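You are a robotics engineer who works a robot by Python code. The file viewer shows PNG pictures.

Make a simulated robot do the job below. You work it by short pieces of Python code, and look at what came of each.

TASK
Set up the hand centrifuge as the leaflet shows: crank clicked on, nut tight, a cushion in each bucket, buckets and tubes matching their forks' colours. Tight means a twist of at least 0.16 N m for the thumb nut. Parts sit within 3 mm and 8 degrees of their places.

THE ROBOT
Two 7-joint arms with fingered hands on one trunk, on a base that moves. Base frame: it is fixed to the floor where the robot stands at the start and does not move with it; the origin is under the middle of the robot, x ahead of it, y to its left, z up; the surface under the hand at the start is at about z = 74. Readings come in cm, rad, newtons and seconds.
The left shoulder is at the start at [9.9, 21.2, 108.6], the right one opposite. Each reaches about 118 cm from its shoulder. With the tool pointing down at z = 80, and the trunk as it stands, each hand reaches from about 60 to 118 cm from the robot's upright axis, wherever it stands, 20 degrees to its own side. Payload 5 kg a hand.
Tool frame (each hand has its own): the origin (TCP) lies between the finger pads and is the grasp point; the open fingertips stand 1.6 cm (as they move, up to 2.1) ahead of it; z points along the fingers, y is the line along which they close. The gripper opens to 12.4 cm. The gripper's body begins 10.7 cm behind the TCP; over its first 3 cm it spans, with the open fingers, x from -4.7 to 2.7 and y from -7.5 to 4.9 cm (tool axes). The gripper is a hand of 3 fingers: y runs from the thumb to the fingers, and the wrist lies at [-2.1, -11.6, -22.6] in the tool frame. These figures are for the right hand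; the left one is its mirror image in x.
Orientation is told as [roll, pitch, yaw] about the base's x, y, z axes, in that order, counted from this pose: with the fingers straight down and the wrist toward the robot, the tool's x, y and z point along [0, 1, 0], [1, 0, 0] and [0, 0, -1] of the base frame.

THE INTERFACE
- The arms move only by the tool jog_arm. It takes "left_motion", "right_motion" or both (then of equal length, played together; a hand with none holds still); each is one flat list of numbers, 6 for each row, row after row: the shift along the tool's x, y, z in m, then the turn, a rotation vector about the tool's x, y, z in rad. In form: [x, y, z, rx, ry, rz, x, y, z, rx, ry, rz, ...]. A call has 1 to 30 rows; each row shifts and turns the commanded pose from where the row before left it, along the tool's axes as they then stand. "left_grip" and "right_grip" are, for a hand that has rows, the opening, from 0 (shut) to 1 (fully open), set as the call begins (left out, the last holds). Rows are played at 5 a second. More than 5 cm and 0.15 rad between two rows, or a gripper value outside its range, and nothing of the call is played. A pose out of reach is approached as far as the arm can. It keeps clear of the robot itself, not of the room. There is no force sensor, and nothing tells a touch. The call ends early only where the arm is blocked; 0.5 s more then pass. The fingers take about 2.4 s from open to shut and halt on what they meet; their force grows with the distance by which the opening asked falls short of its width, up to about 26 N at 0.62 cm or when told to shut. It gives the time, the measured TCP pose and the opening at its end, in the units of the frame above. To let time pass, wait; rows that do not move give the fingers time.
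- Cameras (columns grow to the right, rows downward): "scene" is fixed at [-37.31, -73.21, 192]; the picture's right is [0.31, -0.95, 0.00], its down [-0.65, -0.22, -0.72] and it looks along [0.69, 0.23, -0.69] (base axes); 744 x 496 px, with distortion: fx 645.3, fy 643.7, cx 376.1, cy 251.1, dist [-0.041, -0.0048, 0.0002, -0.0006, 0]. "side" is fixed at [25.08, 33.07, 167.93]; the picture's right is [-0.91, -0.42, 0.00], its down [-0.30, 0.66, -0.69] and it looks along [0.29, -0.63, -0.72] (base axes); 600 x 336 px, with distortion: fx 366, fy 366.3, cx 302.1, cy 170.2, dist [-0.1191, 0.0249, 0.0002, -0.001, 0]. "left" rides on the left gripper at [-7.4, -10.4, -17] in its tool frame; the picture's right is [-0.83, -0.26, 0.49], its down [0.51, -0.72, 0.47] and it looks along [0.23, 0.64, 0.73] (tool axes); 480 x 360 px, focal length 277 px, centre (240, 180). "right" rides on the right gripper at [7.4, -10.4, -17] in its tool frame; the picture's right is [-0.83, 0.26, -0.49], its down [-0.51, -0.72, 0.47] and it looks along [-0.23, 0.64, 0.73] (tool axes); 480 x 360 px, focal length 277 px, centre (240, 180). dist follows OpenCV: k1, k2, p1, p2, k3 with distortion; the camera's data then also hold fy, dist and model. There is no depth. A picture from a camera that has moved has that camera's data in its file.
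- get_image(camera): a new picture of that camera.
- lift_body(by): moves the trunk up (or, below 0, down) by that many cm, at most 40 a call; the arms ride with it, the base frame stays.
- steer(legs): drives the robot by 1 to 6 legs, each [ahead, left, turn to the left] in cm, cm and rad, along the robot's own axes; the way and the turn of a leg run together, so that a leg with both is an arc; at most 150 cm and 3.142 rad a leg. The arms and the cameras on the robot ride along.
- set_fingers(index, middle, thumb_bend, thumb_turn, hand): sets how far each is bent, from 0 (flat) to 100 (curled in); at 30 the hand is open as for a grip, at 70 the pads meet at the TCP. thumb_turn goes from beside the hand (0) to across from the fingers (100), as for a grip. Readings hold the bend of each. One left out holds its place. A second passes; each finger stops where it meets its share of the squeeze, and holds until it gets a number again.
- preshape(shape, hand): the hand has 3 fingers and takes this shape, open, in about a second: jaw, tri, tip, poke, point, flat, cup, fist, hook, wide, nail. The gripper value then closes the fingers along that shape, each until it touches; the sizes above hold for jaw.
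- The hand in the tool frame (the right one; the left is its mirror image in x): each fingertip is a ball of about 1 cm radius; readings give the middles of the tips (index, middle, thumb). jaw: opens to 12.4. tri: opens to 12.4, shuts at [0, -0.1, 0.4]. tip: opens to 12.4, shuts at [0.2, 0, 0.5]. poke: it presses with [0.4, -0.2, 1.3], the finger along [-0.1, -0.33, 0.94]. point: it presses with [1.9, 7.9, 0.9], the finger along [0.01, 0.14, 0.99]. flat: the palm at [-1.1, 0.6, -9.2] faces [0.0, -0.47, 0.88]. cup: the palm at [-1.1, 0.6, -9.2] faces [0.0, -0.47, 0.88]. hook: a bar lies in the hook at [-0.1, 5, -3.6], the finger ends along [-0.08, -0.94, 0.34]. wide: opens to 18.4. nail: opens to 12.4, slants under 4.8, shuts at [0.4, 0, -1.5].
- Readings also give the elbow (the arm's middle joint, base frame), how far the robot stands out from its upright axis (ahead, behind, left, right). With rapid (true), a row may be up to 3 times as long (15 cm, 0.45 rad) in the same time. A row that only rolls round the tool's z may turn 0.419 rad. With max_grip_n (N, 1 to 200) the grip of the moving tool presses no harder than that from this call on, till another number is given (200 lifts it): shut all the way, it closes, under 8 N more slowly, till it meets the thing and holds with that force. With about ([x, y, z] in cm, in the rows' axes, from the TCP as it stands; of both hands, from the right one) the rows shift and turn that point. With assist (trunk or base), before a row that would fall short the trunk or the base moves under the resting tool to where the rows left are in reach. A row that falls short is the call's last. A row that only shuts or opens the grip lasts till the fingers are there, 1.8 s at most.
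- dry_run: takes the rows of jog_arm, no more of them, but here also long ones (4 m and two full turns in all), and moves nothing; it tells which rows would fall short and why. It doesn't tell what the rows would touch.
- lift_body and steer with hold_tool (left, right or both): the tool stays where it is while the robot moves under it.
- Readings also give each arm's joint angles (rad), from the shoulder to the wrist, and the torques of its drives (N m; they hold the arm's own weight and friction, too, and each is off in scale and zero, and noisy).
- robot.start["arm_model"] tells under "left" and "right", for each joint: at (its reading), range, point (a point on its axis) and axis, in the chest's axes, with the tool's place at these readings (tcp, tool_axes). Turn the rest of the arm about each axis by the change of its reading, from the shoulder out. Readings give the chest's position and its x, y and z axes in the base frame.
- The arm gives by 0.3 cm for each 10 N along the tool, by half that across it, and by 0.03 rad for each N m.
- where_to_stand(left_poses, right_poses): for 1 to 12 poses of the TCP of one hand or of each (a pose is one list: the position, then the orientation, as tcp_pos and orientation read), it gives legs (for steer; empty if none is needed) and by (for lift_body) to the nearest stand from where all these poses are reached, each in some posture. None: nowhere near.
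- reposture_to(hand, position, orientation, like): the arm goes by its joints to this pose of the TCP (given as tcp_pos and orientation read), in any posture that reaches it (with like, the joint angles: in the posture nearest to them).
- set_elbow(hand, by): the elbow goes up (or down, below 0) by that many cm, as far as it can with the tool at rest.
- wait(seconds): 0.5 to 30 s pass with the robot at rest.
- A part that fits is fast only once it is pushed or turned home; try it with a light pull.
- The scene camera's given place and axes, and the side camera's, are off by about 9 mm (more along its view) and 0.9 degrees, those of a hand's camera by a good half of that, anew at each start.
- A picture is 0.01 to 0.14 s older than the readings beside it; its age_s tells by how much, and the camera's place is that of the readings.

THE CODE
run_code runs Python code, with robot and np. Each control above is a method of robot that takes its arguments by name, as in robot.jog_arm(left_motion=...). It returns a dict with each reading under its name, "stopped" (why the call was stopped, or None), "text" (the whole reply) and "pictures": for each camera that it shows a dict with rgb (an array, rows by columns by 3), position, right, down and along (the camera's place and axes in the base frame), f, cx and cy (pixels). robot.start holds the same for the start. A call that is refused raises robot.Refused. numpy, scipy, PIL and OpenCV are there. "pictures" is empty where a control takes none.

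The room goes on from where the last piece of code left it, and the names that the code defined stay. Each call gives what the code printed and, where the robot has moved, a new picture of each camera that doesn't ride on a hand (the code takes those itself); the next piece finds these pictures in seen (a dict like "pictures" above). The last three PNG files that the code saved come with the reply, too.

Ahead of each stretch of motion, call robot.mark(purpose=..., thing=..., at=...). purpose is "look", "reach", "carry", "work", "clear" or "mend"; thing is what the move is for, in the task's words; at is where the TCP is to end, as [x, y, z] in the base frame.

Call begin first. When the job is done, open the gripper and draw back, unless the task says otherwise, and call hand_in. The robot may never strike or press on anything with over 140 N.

Request:
begin()

```text
The code runs in /workdir/runs/start0.
clock: 0.0
left_tcp_pos: [79.31, -13.64, 111.85]
left_orientation: [0.001, 0.001, -0.001]
left_gripper_width: 12.37
left_shape: jaw
left_bend: [30.0, 30.0, 30.0, 97.0]
left_fingertips: [[-0.82, 7.08, 0.42], [1.62, 7.16, 0.5], [-0.03, -7.2, 0.23]]
left_joint angles: [2.108, 0.065, -0.862, 1.536, 0.709, -2.011, 0.986]
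left_joint torques: [41.35, -6.97, 21.67, 0.93, -0.43, 0.72, 0.37]
left_elbow: [57.88, 21.49, 106.26]
right_tcp_pos: [45.29, -66.88, 113.95]
right_orientation: [0.0, -0.001, 0.002]
right_gripper_width: 12.33
right_shape: jaw
right_bend: [30.0, 30.0, 30.0, 97.0]
right_fingertips: [[0.88, 7.04, 0.43], [-1.65, 7.2, 0.48], [0.01, -7.25, 0.19]]
right_joint angles: [0.436, 1.309, 1.176, 1.878, 1.494, -1.923, 0.068]
right_joint torques: [7.59, 39.96, 8.09, 0.98, -0.04, 1.17, -0.25]
right_elbow: [9.53, -68.5, 99.37]
trunk travel left (down, up): [-27.5, 28.8]
robot x, y, heading: [-0.09, 0.2, 0.002]
stands out: [88.8, 29.7, 29.9, 78.0]
chest position: [8.21, -0.03, 109.86]
chest axes: [[0.8074, 0.0, -0.59], [0.0, 1.0, 0.0], [0.59, 0.0, 0.8074]]
at 0 s; pictures: scene, side
```

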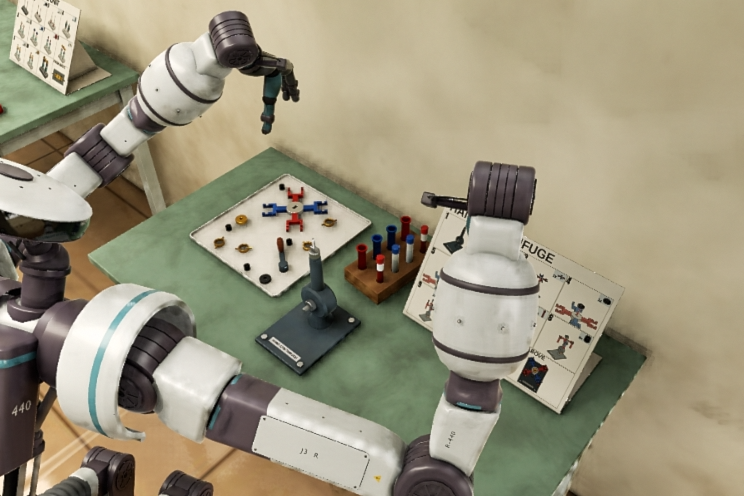

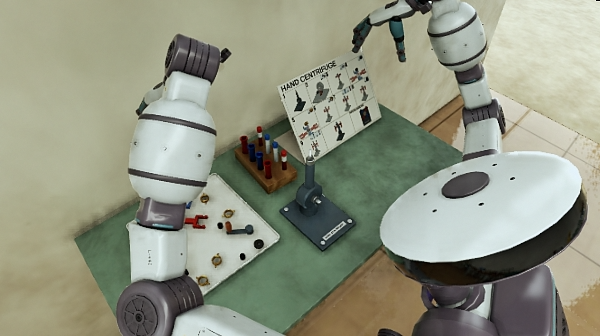

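```python
from PIL import Image
import cv2, json
print(robot.start.keys())
P={}
for c in ['scene','side','left','right']:
    r=robot.get_image(camera=c)
    print(c, [ (k,(v if k!='rgb' else v.shape)) for k,v in r['pictures'][c].items()])
    P[c]=r['pictures'][c]
def save(img,name,s=1,crop=None):
    a=img
    if crop: a=a[crop[1]:crop[3],crop[0]:crop[2]]
    a=cv2.resize(a,None,fx=s,fy=s,interpolation=cv2.INTER_CUBIC)
    Image.fromarray(a).save(name)
save(P['left']['rgb'],'l.png',2);save(P['right']['rgb'],'r.png',2)
save(P['side']['rgb'],'s.png',7,(265,45,395,170))
print(robot.start['arm_model'])
```

```text
dict_keys(['stopped', 'text', 'clock', 'left_tcp_pos', 'left_orientation', 'left_gripper_width', 'left_shape', 'left_bend', 'left_fingertips', 'left_joint angles', 'left_joint torques', 'left_elbow', 'right_tcp_pos', 'right_orientation', 'right_gripper_width', 'right_shape', 'right_bend', 'right_fingertips', 'right_joint angles', 'right_joint torques', 'right_elbow', 'trunk travel left (down, up)', 'robot x, y, heading', 'stands out', 'chest position', 'chest axes', 'pictures', 'arm_model'])
scene [('position', array([-37.31, -73.21, 192.  ])), ('right', array([ 0.3149, -0.9491,  0.    ])), ('down', array([-0.6542, -0.217 , -0.7245])), ('along', array([ 0.6876,  0.2281, -0.6893])), ('f', 645.3), ('cx', 376.1), ('cy', 251.1), ('fy', 643.7), ('dist', array([-0.041 , -0.0048,  0.0002, -0.0006,  0.    ])), ('model', 'radial'), ('age_s', 0.051), ('rgb', (496, 744, 3))]
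side [('position', array([ 25.08,  33.07, 167.93])), ('right', array([-0.9084, -0.4181,  0.    ])), ('down', array([-0.3026,  0.6574, -0.6901])), ('along', array([ 0.2885, -0.6269, -0.7237])), ('f', 366.0), ('cx', 302.1), ('cy', 170.2), ('fy', 366.3), ('dist', array([-0.1191,  0.0249,  0.0002, -0.001 ,  0.    ])), ('model', 'radial'), ('age_s', 0.078), ('rgb', (336, 600, 3))]
left [('position', array([ 68.91, -20.91, 128.83])), ('right', array([-0.2616, -0.8293, -0.4938])), ('down', array([-0.7213,  0.5078, -0.4709])), ('along', array([ 0.6413,  0.2331, -0.731 ])), ('f', 276.7), ('cx', 240.0), ('cy', 180.0), ('age_s', 0.021), ('rgb', (360, 480, 3))]
right [('position', array([ 34.83, -59.51, 130.94])), ('right', array([ 0.2623, -0.8294,  0.4933])), ('down', array([-0.7207, -0.5083, -0.4715])), ('along', array([ 0.6418, -0.2318, -0.7311])), ('f', 276.7), ('cx', 240.0), ('cy', 180.0), ('age_s', 0.045), ('rgb', (360, 480, 3))]
{'left': {'at': [2.10888, 0.06423, -0.86149, 1.53606, 0.70878, -2.0101, 0.98576], 'range': [[-1.15192, 2.96706], [-0.40143, 2.56563], [-2.56563, 2.56563], [0.03491, 2.51327], [-2.86234, 2.86234], [-2.00713, 2.00713], [-3.00197, 3.00197]], 'point': [[2.0, 12.79, 0.0], [2.0, 21.17, 0.0], [14.3, 22.09, 7.34], [41.94, 21.52, 26.57], [41.35, 11.18, 36.83], [33.48, -11.48, 54.89], [38.75, -11.48, 53.3]], 'axis': [[0.0, -1.0, 0.0], [-0.5125, 0.0, 0.8587], [-0.8569, -0.0641, -0.5115], [0.4248, -0.6499, -0.6302], [0.2621, 0.7546, -0.6015], [-0.2415, -0.5522, -0.798], [-0.9571, -0.0001, 0.2898]], 'slides': [False, False, False, False, False, False, False], 'tcp': [56.13, -13.61, 43.52], 'tool_axes': [[-0.0001, 1.0, 0.0001], [0.8074, 0.0, 0.59], [0.59, 0.0002, -0.8074]]}, 'right': {'at': [0.43616, 1.30882, 1.17583, 1.87815, 1.49453, -1.92388, 0.06859], 'range':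 [[-1.15192, 2.96706], [-0.40143, 2.56563], [-2.56563, 2.56563], [0.03491, 2.51327], [-2.86234, 2.86234], [-2.00713, 2.00713], [-3.00197, 3.00197]], 'point': [[2.0, -12.8, 0.0], [2.0, -21.17, 0.0], [3.57, -35.04, -3.37], [7.13, -68.24, -7.75], [6.64, -70.9, 6.58], [4.84, -68.97, 36.49], [10.11, -68.97, 34.9]], 'axis': [[0.0, -1.0, 0.0], [-0.9064, 0.0, -0.4225], [0.1094, -0.9659, -0.2348], [-0.9936, -0.0997, -0.053], [-0.0596, 0.0643, 0.9961], [0.0199, -0.9976, 0.0656], [0.9571, 0.0, -0.2898]], 'slides': [False, False, False, False, False, False, False], 'tcp': [27.5, -66.83, 25.12], 'tool_axes': [[0.0, 1.0, 0.0], [0.8074, 0.0, 0.59], [0.59, 0.0, -0.8074]]}}
at 0 s; pictures: l.png, r.png, s.png
```

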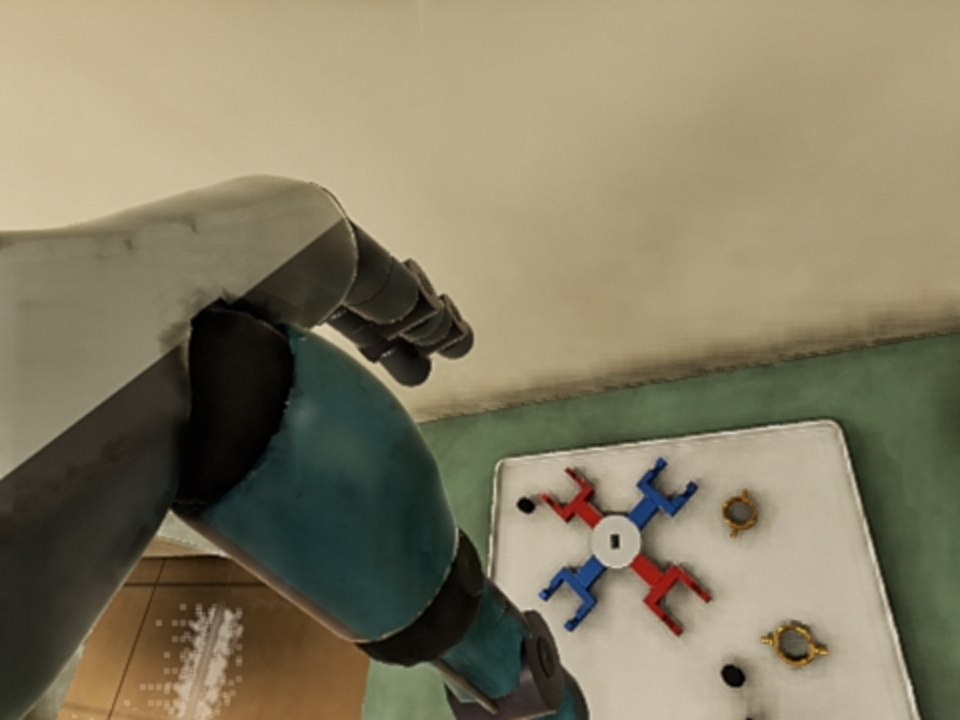

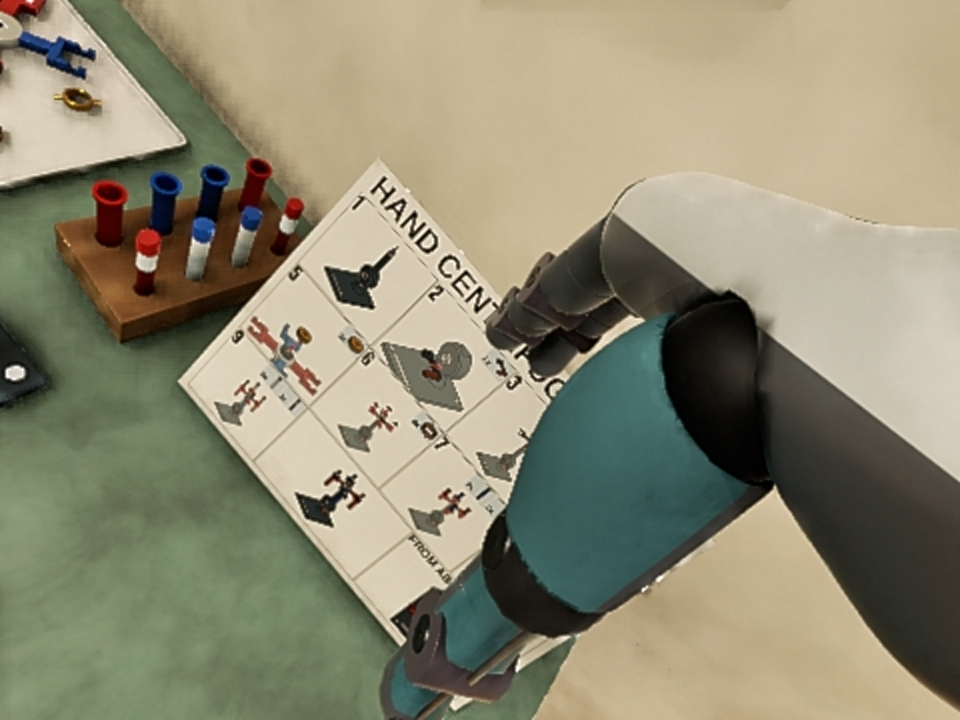

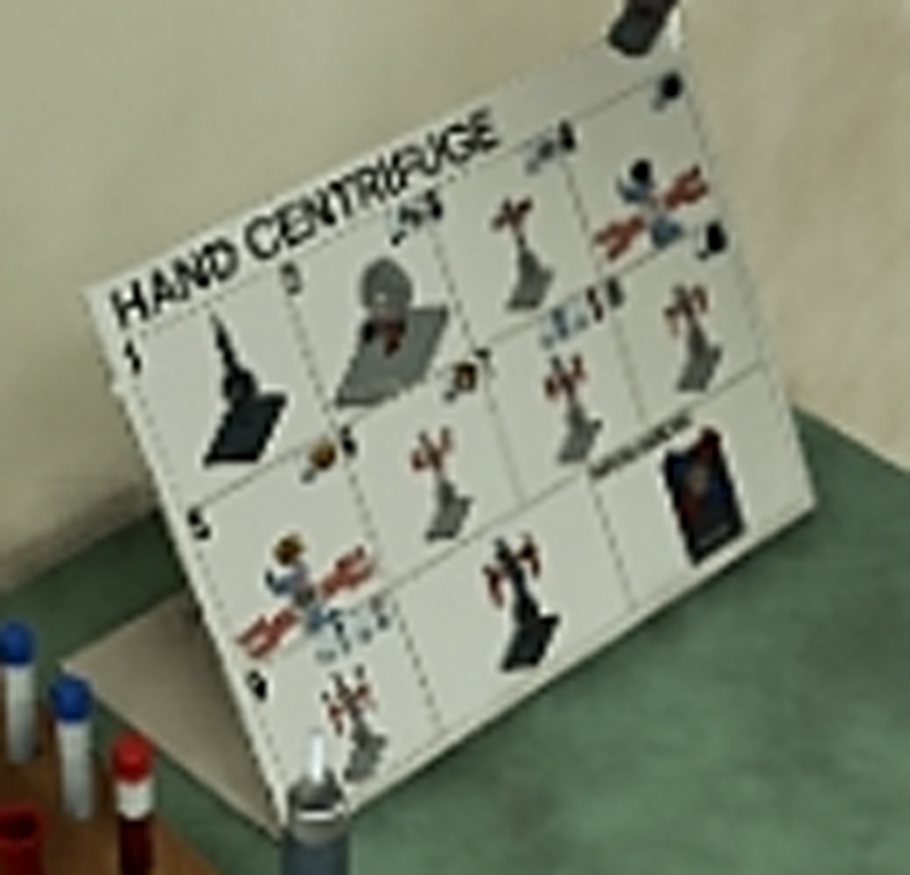

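```python
save(P['scene']['rgb'],'a.png',5,(180,160,390,390))
save(P['scene']['rgb'],'b.png',5,(330,190,650,420))
save(P['side']['rgb'],'s.png',6,(170,115,370,300))
```

```text
at 0 s; pictures: a.png, b.png, s.png
```

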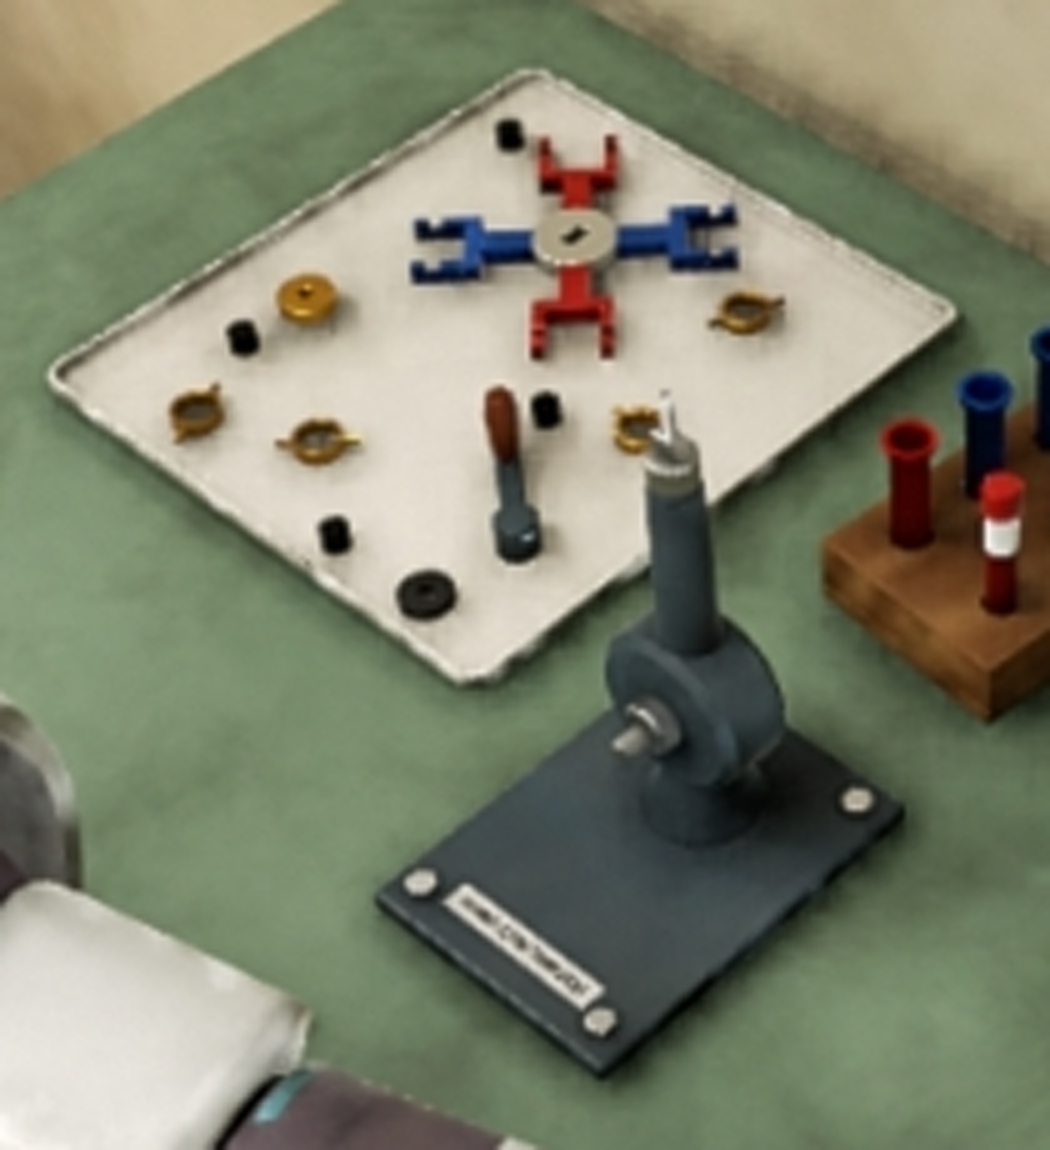

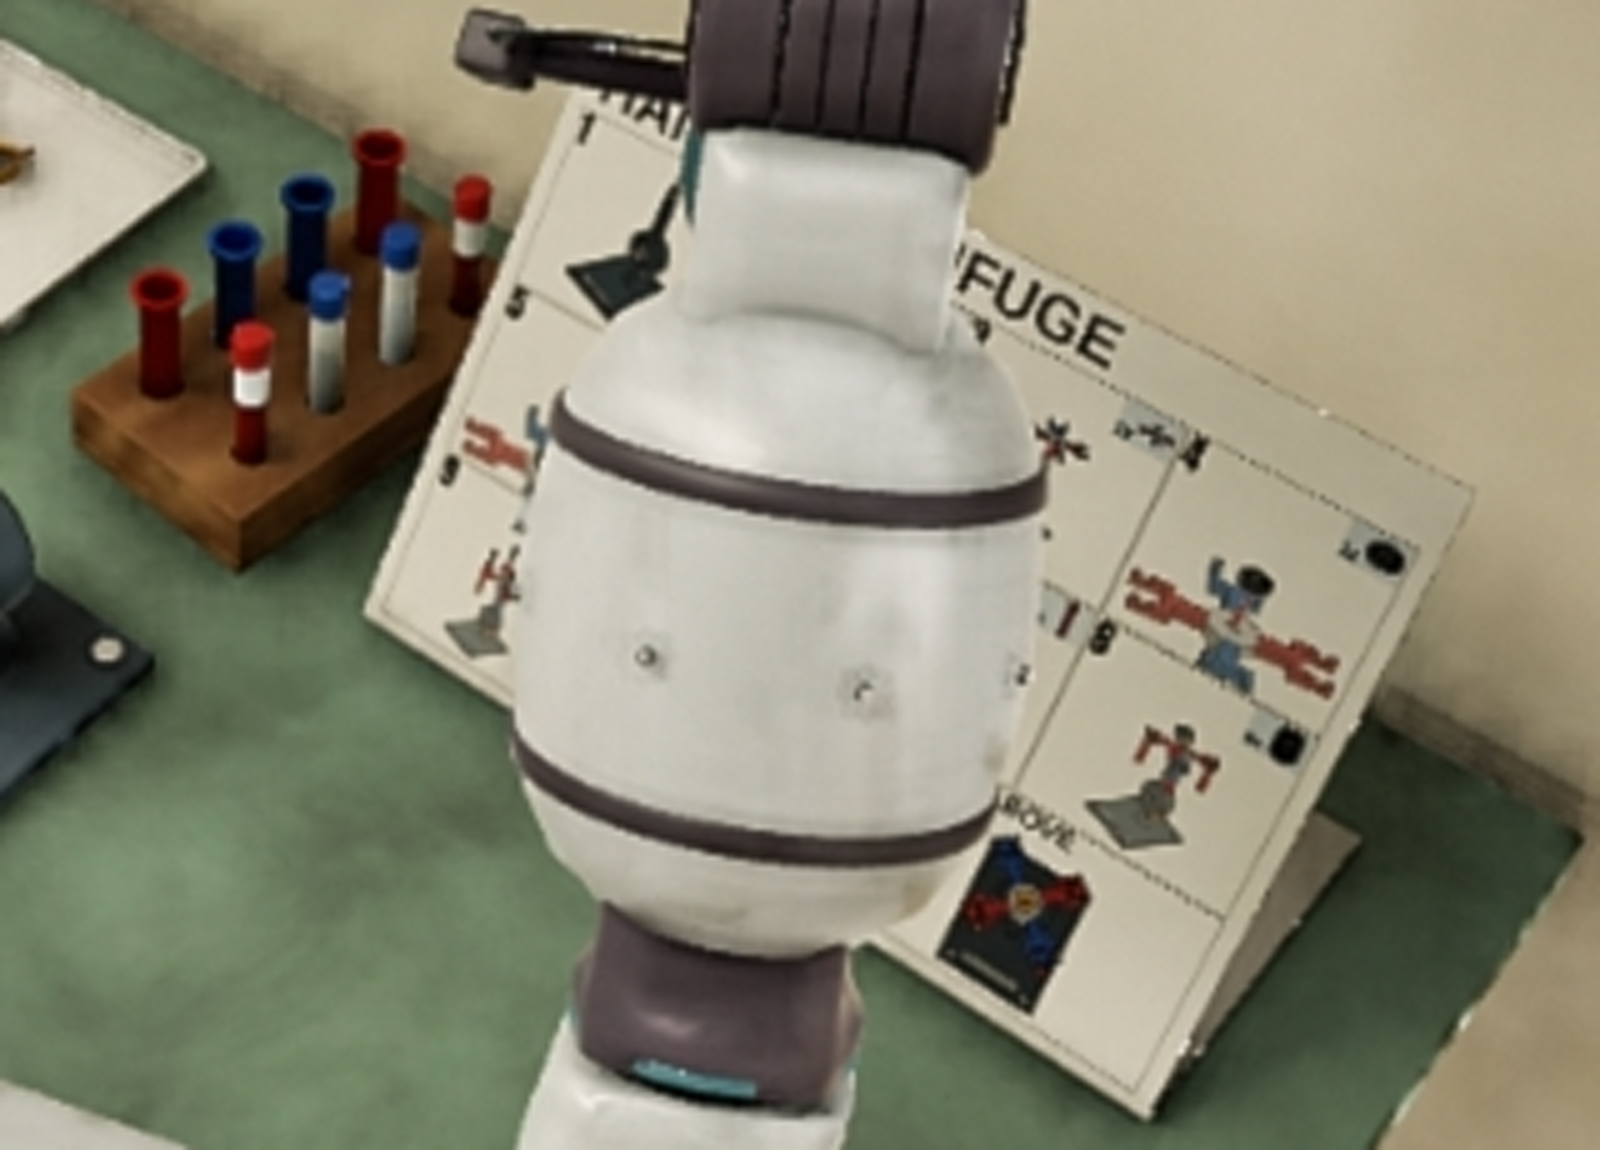

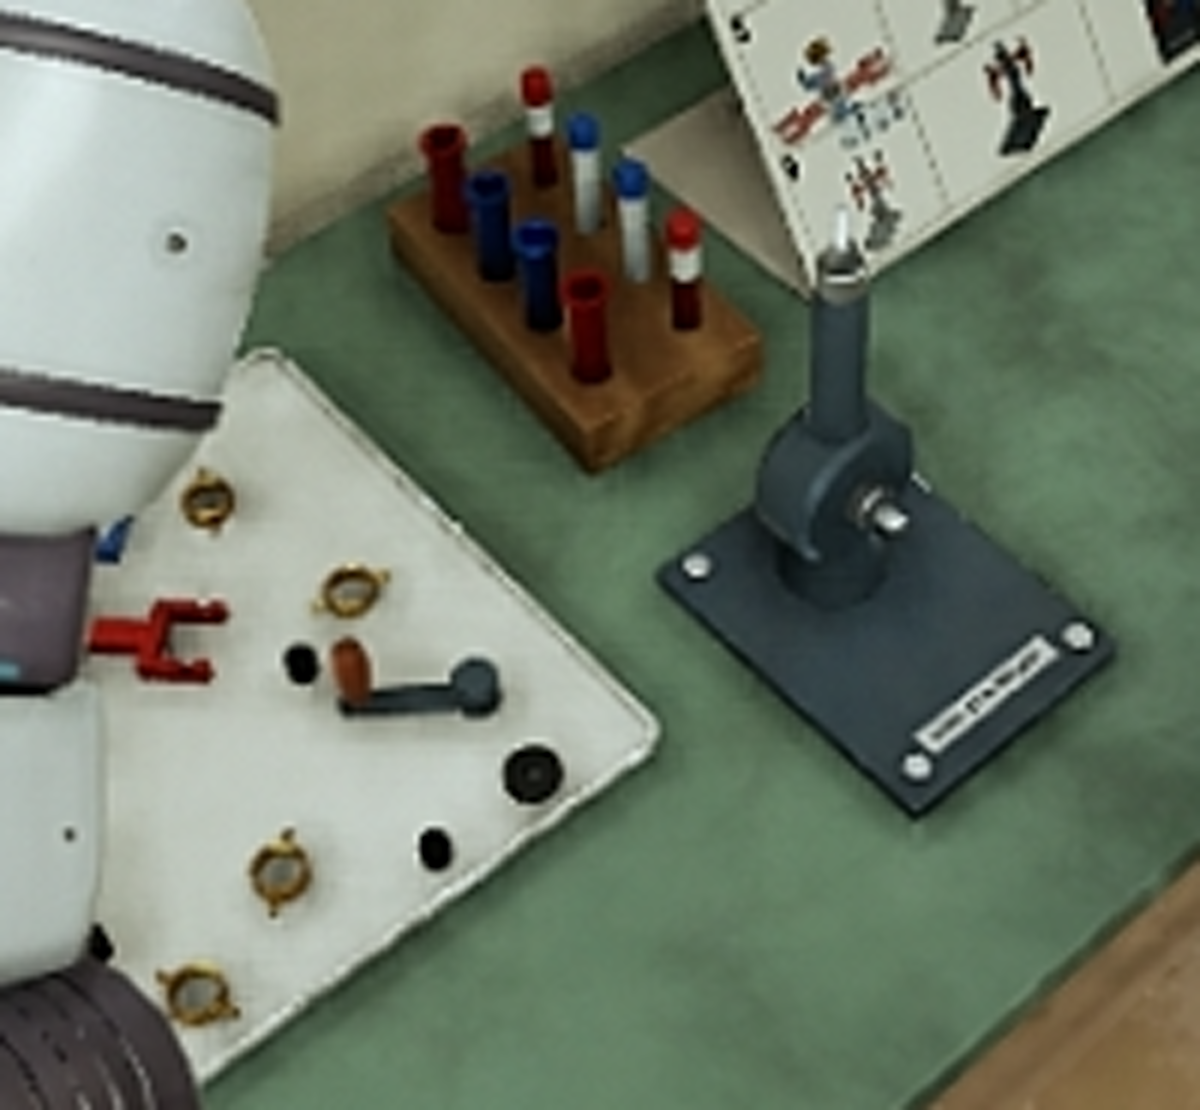

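```python
from scipy.spatial.transform import Rotation as Rot
np.set_printoptions(precision=3,suppress=True,linewidth=160)
def camR(p): return np.array([p['right'],p['down'],p['along']],float)
def Kd(p):
    K=np.array([[p['f'],0,p['cx']],[0,p.get('fy',p['f']),p['cy']],[0,0,1.]])
    return K,np.array(p.get('dist',np.zeros(5)),float)
def ray(p,uv):
    K,d=Kd(p)
    n=cv2.undistortPoints(np.array([[uv]],float),K,d)[0,0]
    v=camR(p).T@np.array([n[0],n[1],1.]); return np.array(p['position'],float),v/np.linalg.norm(v)
def proj(p,X):
    X=np.atleast_2d(np.array(X,float)); K,d=Kd(p)
    Xc=(X-np.array(p['position']))@camR(p).T
    return cv2.projectPoints(Xc,np.zeros(3),np.zeros(3),K,d)[0][:,0]
def onz(p,uv,z):
    o,v=ray(p,uv); return o+v*(z-o[2])/v[2]
def tri(obs):
    A=np.zeros((3,3));b=np.zeros(3);rs=[]
    for p,uv in obs:
        o,v=ray(p,uv);M=np.eye(3)-np.outer(v,v);A+=M;b+=M@o;rs.append((o,M))
    X=np.linalg.solve(A,b)
    return X,np.array([np.linalg.norm(M@(X-o)) for o,M in rs])
# zoomed -> original pixel
def uz(u,v,s,c): return ((u+.5)/s-.5+c[0],(v+.5)/s-.5+c[1])
A=lambda u,v:uz(u,v,5,(180,160)); B=lambda u,v:uz(u,v,5,(330,190)); S=lambda u,v:uz(u,v,6,(170,115))
pairs={'spindle tip':(A(666,393),S(842,208)),'collar':(A(671,455),S(842,262)),'crank shaft tip':(A(622,745),S(897,522)),
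'boltFL':(A(421,881),S(916,765)),'boltFR':(A(600,1020),S(1077,636)),
'washer':(A(427,592),S(533,772)),'cushA':(A(335,532),S(435,848)),'cushB':(A(545,408),S(300,662)),'ring1':(A(318,440),S(281,870)),'ring2':(A(197,411),S(198,992)),'ring3':(A(746,311),S(208,498)),'ring4':(A(640,428),S(351,590)),
'crank hub':(A(517,520),S(476,680)),'crank knob top':(A(499,393),S(347,645)),
'bR1':(B(159,287),S(586,286)),'bB1':(B(236,240),S(536,236)),'bB2':(B(308,192),S(488,185)),'bR2':(B(380,146),S(444,139)),
'tR1':(B(252,335),S(682,221)),'tB1':(B(329,286),S(631,170)),'tB2':(B(401,236),S(583,124)),'tR2':(B(473,188),S(536,78)),
'tray corner':(A(955,315),S(265,350)),'tray c2':(A(470,682),S(660,738)),'rack c':(B(75,400),S(592,432)),'leaf bl':(B(365,612),S(812,297)),
'plate FL':(A(378,897),S(917,812)),'plate FR':(A(603,1068),S(1115,650))}
for k,(a,b) in pairs.items():
    print(k,*tri([(P['scene'],a),(P['side'],b)]))
S7=lambda u,v:uz(u,v,7,(265,45))
for k,a,b in [('leaf TL',B(578,85),S7(85,288)),('leaf TR',B(1475,490),S7(675,20)),('leaf BR',B(1150,1118),S7(817,505))]:
    print(k,*tri([(P['scene'],a),(P['side'],b)]))
for k,uv in {'tblA':(89,258),'tblB':(272,147),'tblC':(646,356),'e':(560,485)}.items(): print(k,onz(P['scene'],uv,74))
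for k,uv in {'tblA':(74,237),'e1':(300,325),'e2':(380,247),'tblC':(465,155)}.items(): print(k,onz(P['side'],uv,74))
```

```text
spindle tip [ 51.695 -30.301 103.064] [0.539 0.539]
collar [ 51.619 -30.361  99.713] [0.61 0.61]
crank shaft tip [ 47.669 -28.734  85.215] [0.735 0.735]
boltFL [ 42.831 -20.556  78.383] [0.919 0.919]
boltFR [ 38.504 -31.117  77.993] [0.893 0.893]
washer [ 59.4   -12.777  78.215] [0.736 0.736]
cushA [61.232 -6.94  78.842] [0.75 0.75]
cushB [ 72.758 -13.128  78.883] [0.625 0.625]
ring1 [67.122 -2.968 78.718] [0.732 0.732]
ring2 [66.953  3.877 78.924] [0.75 0.75]
ring3 [ 83.28  -20.081  78.656] [0.491 0.491]
ring4 [ 73.14  -18.221  78.525] [0.542 0.542]
crank hub [ 64.067 -15.547  79.554] [0.598 0.598]
crank knob top [ 68.998 -12.708  83.079] [0.624 0.624]
bR1 [ 67.932 -34.871  87.398] [0.483 0.483]
bB1 [ 72.289 -37.234  87.25 ] [0.408 0.408]
bB2 [ 76.562 -39.522  87.386] [0.392 0.392]
bR2 [ 80.841 -41.878  87.378] [0.278 0.278]
tR1 [ 65.157 -40.397  88.4  ] [0.44 0.44]
tB1 [ 69.442 -42.797  88.413] [0.437 0.437]
tB2 [ 73.659 -45.042  88.49 ] [0.34 0.34]
tR2 [ 77.979 -47.397  88.541] [0.296 0.296]
tray corner [ 86.939 -30.657  78.217] [0.46 0.46]
tray c2 [ 54.875 -17.19   77.894] [0.766 0.766]
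rack c [ 66.017 -31.174  80.566] [0.612 0.612]
leaf bl [ 60.64  -47.837  77.181] [0.962 0.962]
plate FL [ 41.97  -18.711  77.505] [0.914 0.914]
plate FR [ 36.707 -31.874  77.014] [0.788 0.788]
leaf TL [ 72.922 -53.306 101.862] [1.384 1.384]
leaf TR [ 58.171 -92.039 101.561] [0.089 0.089]
leaf BR [ 44.465 -86.483  76.25 ] [0.538 0.538]
tblA [53.992 37.033 74.   ]
tblB [115.94   12.761  74.   ]
tblC [  66.762 -103.613   74.   ]
e [ 29.202 -88.61   74.   ]
tblA [115.635   8.129  74.   ]
e1 [40.068  1.742 74.   ]
e2 [ 28.187 -29.288  74.   ]
tblC [  9.734 -81.36   74.   ]
at 0 s; pictures: none, as the robot has not moved
```

```python
import time
def avg(c,n=8):
    ims=[];
    for i in range(n):
        p=robot.get_image(camera=c)['pictures'][c]; ims.append(p['rgb'].astype(float))
    print(c,'std between shots',np.std(ims,axis=0).mean())
    p=dict(p); p['rgb']=np.clip(np.mean(ims,axis=0)+.5,0,255).astype(np.uint8); return p
t=time.time()
Pa={c:avg(c,4) for c in ['right','left']}
print(time.time()-t)
save(Pa['right']['rgb'],'a.png',6,(80,70,290,330))
save(Pa['right']['rgb'],'b.png',6,(0,0,170,210))
save(Pa['left']['rgb'],'s.png',6,(235,200,465,360))
```

```text
right std between shots 2.326373540395288
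left std between shots 4.769770947056013
4.433422088623047
at 0 s; pictures: a.png, b.png, s.png
```

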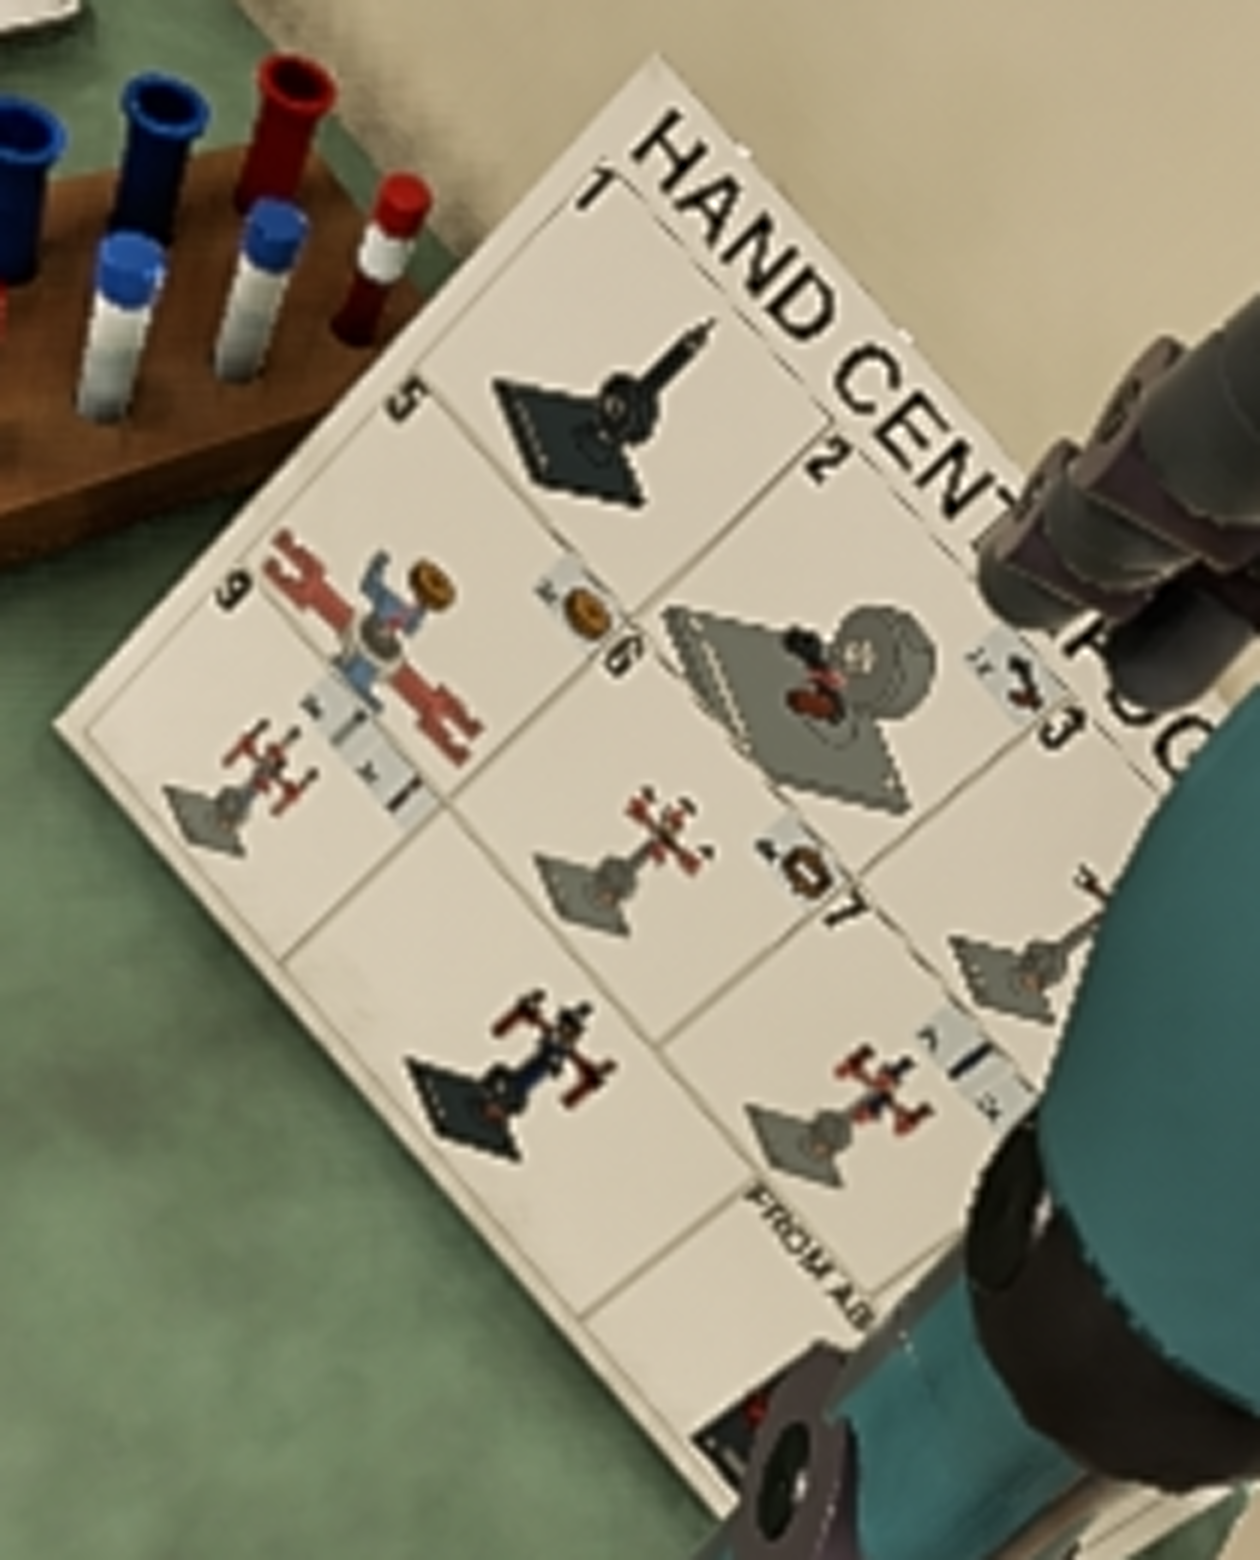

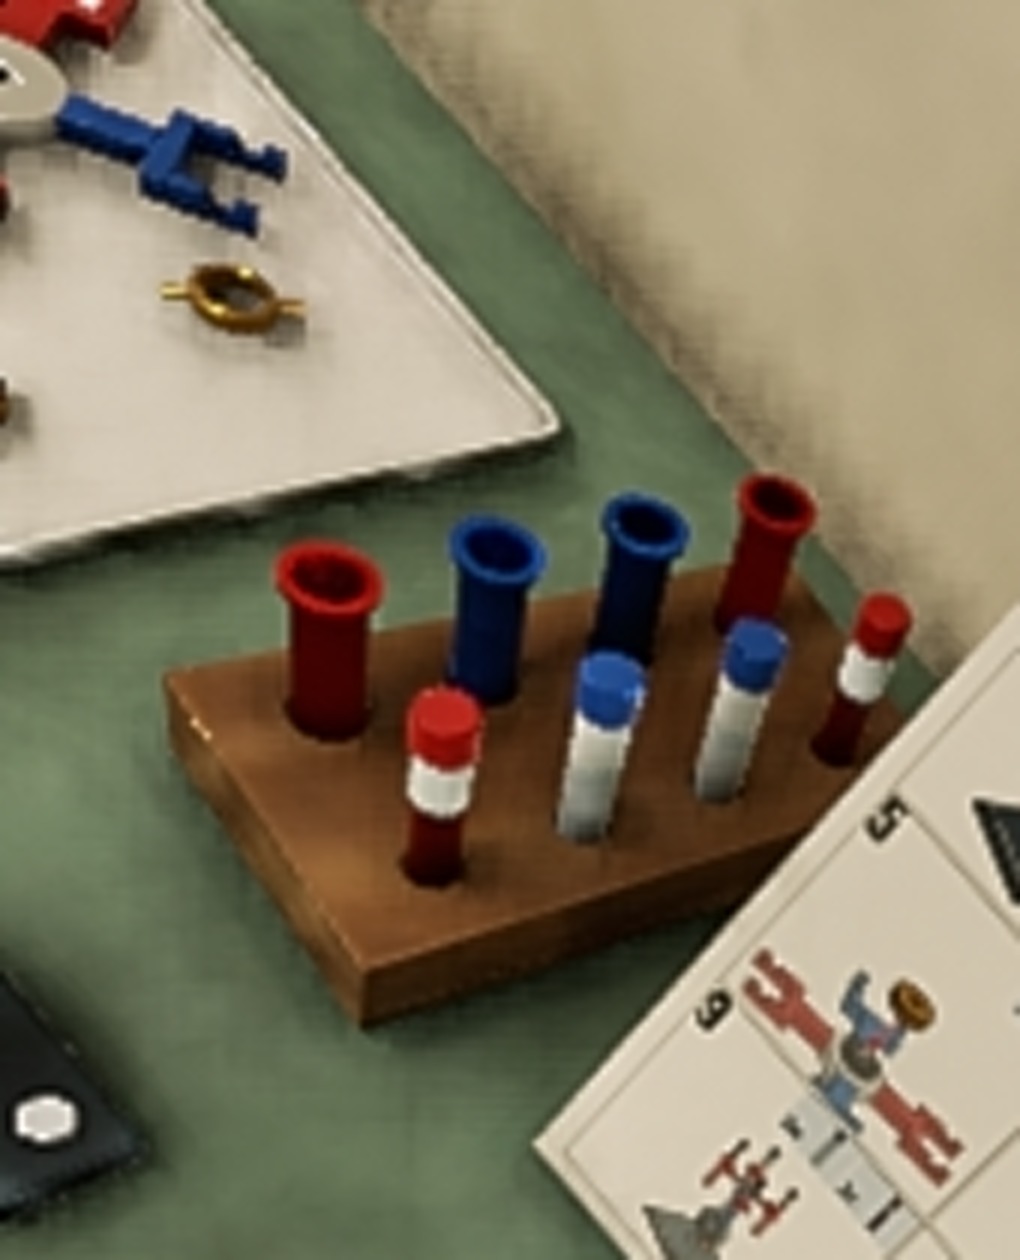

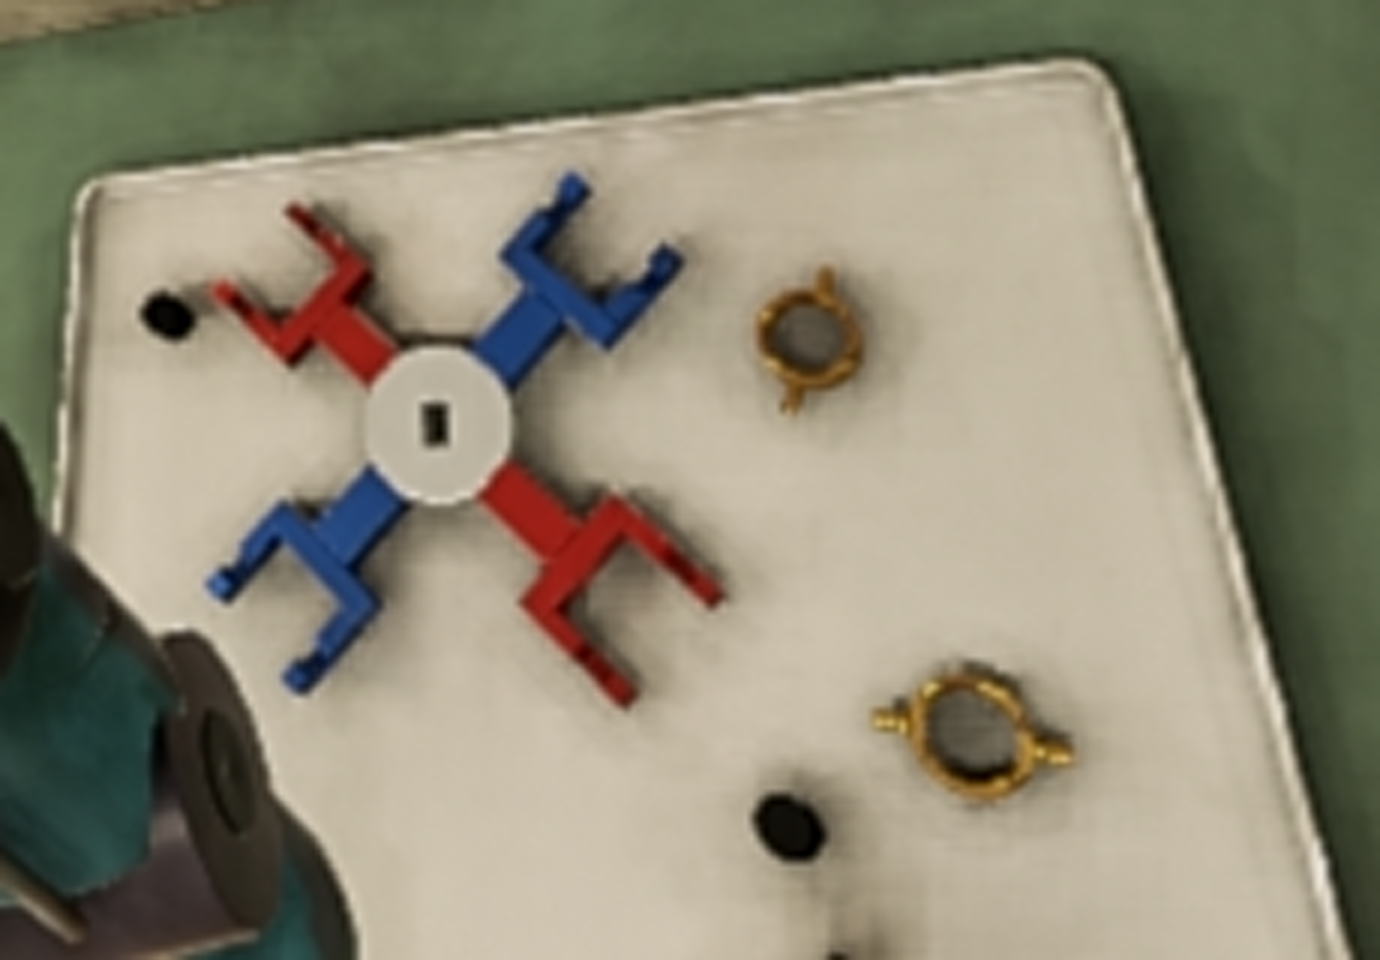

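```python
from scipy.optimize import least_squares
R0=np.array([[0,1,0],[1,0,0],[0,0,-1.]]).T   # columns = tool axes
def o2R(o): return Rot.from_euler('xyz',o).as_matrix()@R0
def R2o(R): return Rot.from_matrix(R@R0.T).as_euler('xyz')
st=robot.start
for h in ['left','right']:
    R=o2R(st[h+'_orientation']);t=np.array(st[h+'_tcp_pos'])
    print(h,R.T@(P[h]['position']-t),camR(P[h])@R)
Rb=lambda u,v:uz(u,v,6,(0,0)); Ra=lambda u,v:uz(u,v,6,(80,70)); L=lambda u,v:uz(u,v,6,(235,200))
obs={k:[('scene0',a),('side0',b)] for k,(a,b) in pairs.items() if k not in('leaf bl','plate FL','plate FR')}
obs['bR1'].append(('right0',Rb(329,577)));obs['bB1'].append(('right0',Rb(497,549)));obs['bB2'].append(('right0',Rb(645,524)));obs['bR2'].append(('right0',Rb(777,502)))
obs['tR1'].append(('right0',Rb(445,712)));obs['tB1'].append(('right0',Rb(612,674)));obs['tB2'].append(('right0',Rb(758,639)));obs['tR2'].append(('right0',Rb(886,611)))
obs['ring3']+=[('right0',Rb(232,297)),('left0',L(809,339))]
obs['ring4']+=[('left0',L(972,733))]
obs['cushB']+=[('left0',L(790,827))]
obs['tray corner']+=[('right0',Rb(553,428)),('left0',L(1097,68))]
obs['rack c']+=[('right0',Rb(163,677))]
obs['rotor c']=[('scene0',A(573,236)),('left0',L(436,424))]
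obs['cushC']=[('scene0',A(510,135)),('left0',L(169,315))]
obs['tray c3']=[('scene0',A(533,71)),('left0',L(88,186))]
obs['boltBR']=[('scene0',A(857,799)),('right0',Rb(46,1118))]
obs['leaf bl']=[('scene0',B(363,612)),('right0',Ra(52,722)),('side0',S7(280,838))]
obs['leaf TL']=[('right0',Ra(657,52)),('side0',S7(82,288))]
obs['leaf BR']=[('scene0',B(1150,1118)),('side0',S7(817,505))]
obs['rack c2']=[('scene0',B(240,520)),('right0',Rb(365,968)),('side0',S(765,335))]
views={'scene0':('scene',P['scene'],None),'side0':('side',P['side'],None),
 'left0':('left',P['left'],(np.array(st['left_tcp_pos']),o2R(st['left_orientation']))),'right0':('right',P['right'],(np.array(st['right_tcp_pos']),o2R(st['right_orientation'])))}
CAL={c:np.zeros(6) for c in ['scene','side','left','right']}
def corr(p,c,cal=None):
    x=(cal or CAL)[c]; R=camR(p)
    q=dict(p); q['position']=np.array(p['position'])+R.T@x[:3]
    R2=Rot.from_rotvec(x[3:]).as_matrix().T@R
    q['right'],q['down'],q['along']=R2; return q
SIG={'scene':[.6,.6,1.0,.011,.011,.011],'side':[.6,.6,1.0,.011,.011,.011],'left':[.33,.33,.5,.006,.006,.006],'right':[.33,.33,.5,.006,.006,.006]}
def BA(obs,views,extra=None,verbose=True):
    names=list(obs); cs=list(CAL)
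    X0=[tri([(corr(views[v][1],views[v][0]),uv) for v,uv in obs[k]])[0] for k in names]
    def unpack(x): return {c:x[6*i:6*i+6] for i,c in enumerate(cs)},dict(zip(names,x[24:].reshape(-1,3)))
    def f(x):
        cal,X=unpack(x); r=[]
        cv={v:corr(views[v][1],views[v][0],cal) for v in views}
        for k in names:
            for v,uv in obs[k]: r+=list((proj(cv[v],X[k])[0]-uv)/.5)
        for c in cs: r+=list(cal[c]/SIG[c])
        if extra: r+=list(extra(cv,X,cal))
        return np.array(r)
    s=least_squares(f,np.r_[np.concatenate([CAL[c] for c in cs]),np.ravel(X0)],loss='soft_l1',f_scale=2)
    cal,X=unpack(s.x)
    if verbose:
        for c in cs: print(c,cal[c][:3],np.degrees(cal[c][3:]))
        for k in names: print(k,X[k],[np.round(proj(corr(views[v][1],views[v][0],cal),X[k])[0]-uv,1).tolist() for v,uv in obs[k]])
    return cal,X
cal,X=BA(obs,views)
```

```text
left [ -7.263 -10.41  -16.977] [[-0.83  -0.26   0.493]
 [ 0.507 -0.721  0.472]
 [ 0.233  0.642  0.731]]
right [  7.391 -10.428 -17.   ] [[-0.83   0.261 -0.493]
 [-0.507 -0.722  0.471]
 [-0.233  0.641  0.732]]
scene [0.463 0.014 1.768] [-0.259  0.445  0.31 ]
side [ 0.074  0.176 -0.549] [-0.165  0.308  0.169]
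left [-0.191  0.062  0.072] [ 0.049 -0.068  0.268]
right [ 0.136  0.134 -0.175] [-0.001  0.231 -0.266]
spindle tip [ 51.911 -31.632 101.869] [[0.0, -0.0], [0.0, 0.0]]
collar [ 51.831 -31.659  98.483] [[0.1, -0.1], [0.1, 0.2]]
crank shaft tip [ 47.879 -29.884  83.893] [[-0.0, 0.0], [-0.0, -0.0]]
boltFL [ 43.1   -21.568  76.925] [[0.1, -0.1], [0.1, 0.1]]
boltFR [ 38.564 -32.123  76.804] [[0.0, -0.0], [0.1, 0.1]]
washer [ 60.114 -13.872  76.293] [[-0.0, 0.0], [-0.0, -0.0]]
cushA [62.112 -7.979 76.757] [[-0.0, 0.0], [-0.0, -0.0]]
cushB [ 73.747 -14.384  76.742] [[0.2, 0.0], [0.2, -0.1], [-0.2, 0.1]]
ring1 [68.238 -3.98  76.424] [[0.0, -0.1], [0.0, 0.1]]
ring2 [68.235  2.991 76.459] [[0.0, -0.0], [0.0, 0.0]]
ring3 [ 84.381 -21.352  76.434] [[-0.2, 0.1], [-0.1, 0.4], [-0.0, -0.2], [0.3, -0.2]]
ring4 [ 74.144 -19.508  76.419] [[0.2, 0.1], [-0.3, -0.1], [-0.1, 0.2]]
crank hub [ 64.833 -16.719  77.632] [[-0.1, 0.2], [-0.2, -0.3]]
crank knob top [ 69.94  -13.899  81.036] [[0.0, -0.0], [0.0, 0.1]]
bR1 [ 68.38  -36.276  85.825] [[0.2, 0.2], [-0.0, 0.0], [-0.1, -0.2]]
bB1 [ 72.732 -38.629  85.747] [[-0.1, 0.1], [-0.1, -0.1], [0.0, 0.0]]
bB2 [ 77.041 -40.982  85.811] [[0.1, 0.1], [0.0, 0.1], [-0.0, -0.2]]
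bR2 [ 81.353 -43.367  85.826] [[-0.0, 0.2], [-0.1, -0.2], [0.0, -0.1]]
tR1 [ 65.417 -41.752  87.054] [[-0.0, 0.2], [-0.1, -0.1], [0.0, -0.1]]
tB1 [ 69.722 -44.16   87.079] [[-0.1, -0.1], [-0.0, -0.0], [0.0, 0.1]]
tB2 [ 74.037 -46.487  87.129] [[0.1, -0.1], [-0.3, -0.3], [-0.2, 0.2]]
tR2 [ 78.331 -48.865  87.154] [[0.0, 0.1], [-0.1, -0.2], [-0.1, 0.0]]
tray corner [ 87.667 -32.086  76.374] [[-0.2, -0.1], [0.4, 0.1], [0.3, 0.0], [-0.1, 0.0]]
tray c2 [ 55.411 -18.29   76.149] [[-0.0, 0.0], [-0.0, -0.0]]
rack c [ 66.521 -32.374  79.135] [[-0.3, -0.8], [-0.2, -0.1], [-0.1, 0.8]]
rotor c [ 86.662 -10.416  77.094] [[-0.0, 0.0], [0.0, -0.0]]
cushC [94.21  -3.277 76.771] [[-0.0, -0.0], [0.0, -0.0]]
tray c3 [100.553  -1.871  76.451] [[-0.1, 0.0], [0.1, -0.1]]
boltBR [ 53.703 -38.594  76.792] [[0.2, 0.1], [-0.1, -0.1]]
leaf bl [ 60.331 -48.875  75.904] [[-0.1, -0.3], [0.4, -0.3], [1.7, 1.4]]
leaf TL [ 73.827 -54.863 101.543] [[0.1, -0.1], [0.1, 0.3]]
leaf BR [ 43.876 -87.261  75.792] [[-0.1, 0.1], [-0.1, -0.2]]
rack c2 [ 61.075 -42.598  79.315] [[0.0, -0.0], [-0.1, 0.2], [-0.3, -0.2]]
at 0 s; pictures: none, as the robot has not moved
```

```python
CAL.update(cal)
def rect(p,o,ex,ey,w,h,res):
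    gx,gy=np.meshgrid(np.arange(0,w,res),np.arange(0,h,res))
    Xs=np.array(o)+gx[...,None]*np.array(ex)+gy[...,None]*np.array(ey)
    K,d=Kd(p);Xc=(Xs-p['position'])@camR(p).T
    x=Xc[...,0]/Xc[...,2];y=Xc[...,1]/Xc[...,2];r2=x*x+y*y;k=1+d[0]*r2+d[1]*r2*r2
    xd=x*k+2*d[2]*x*y+d[3]*(r2+2*x*x);yd=y*k+d[2]*(r2+2*y*y)+2*d[3]*x*y
    return cv2.remap(p['rgb'],(K[0,0]*xd+K[0,2]).astype(np.float32),(K[1,1]*yd+K[1,2]).astype(np.float32),cv2.INTER_CUBIC)
TL,BL,BR=X['leaf TL'],X['leaf bl'],X['leaf BR']
ex=(BR-BL)/np.linalg.norm(BR-BL);ey=(BL-TL)/np.linalg.norm(BL-TL)
print(np.linalg.norm(BR-BL),np.linalg.norm(BL-TL))
for c,n in [('right','a.png'),('side','b.png'),('scene','s.png')]:
    Image.fromarray(rect(corr(Pa.get(c,P[c]),c),TL,ex,ey,42,30,0.03)).save(n)
r=robot.get_image(camera='left'); print(r.keys()); print(r['text'])
```

```text
41.76408748068347 29.586819381187162
dict_keys(['stopped', 'text', 'taken', 'pictures'])
taken
at 0 s; pictures: a.png, b.png, s.png
```

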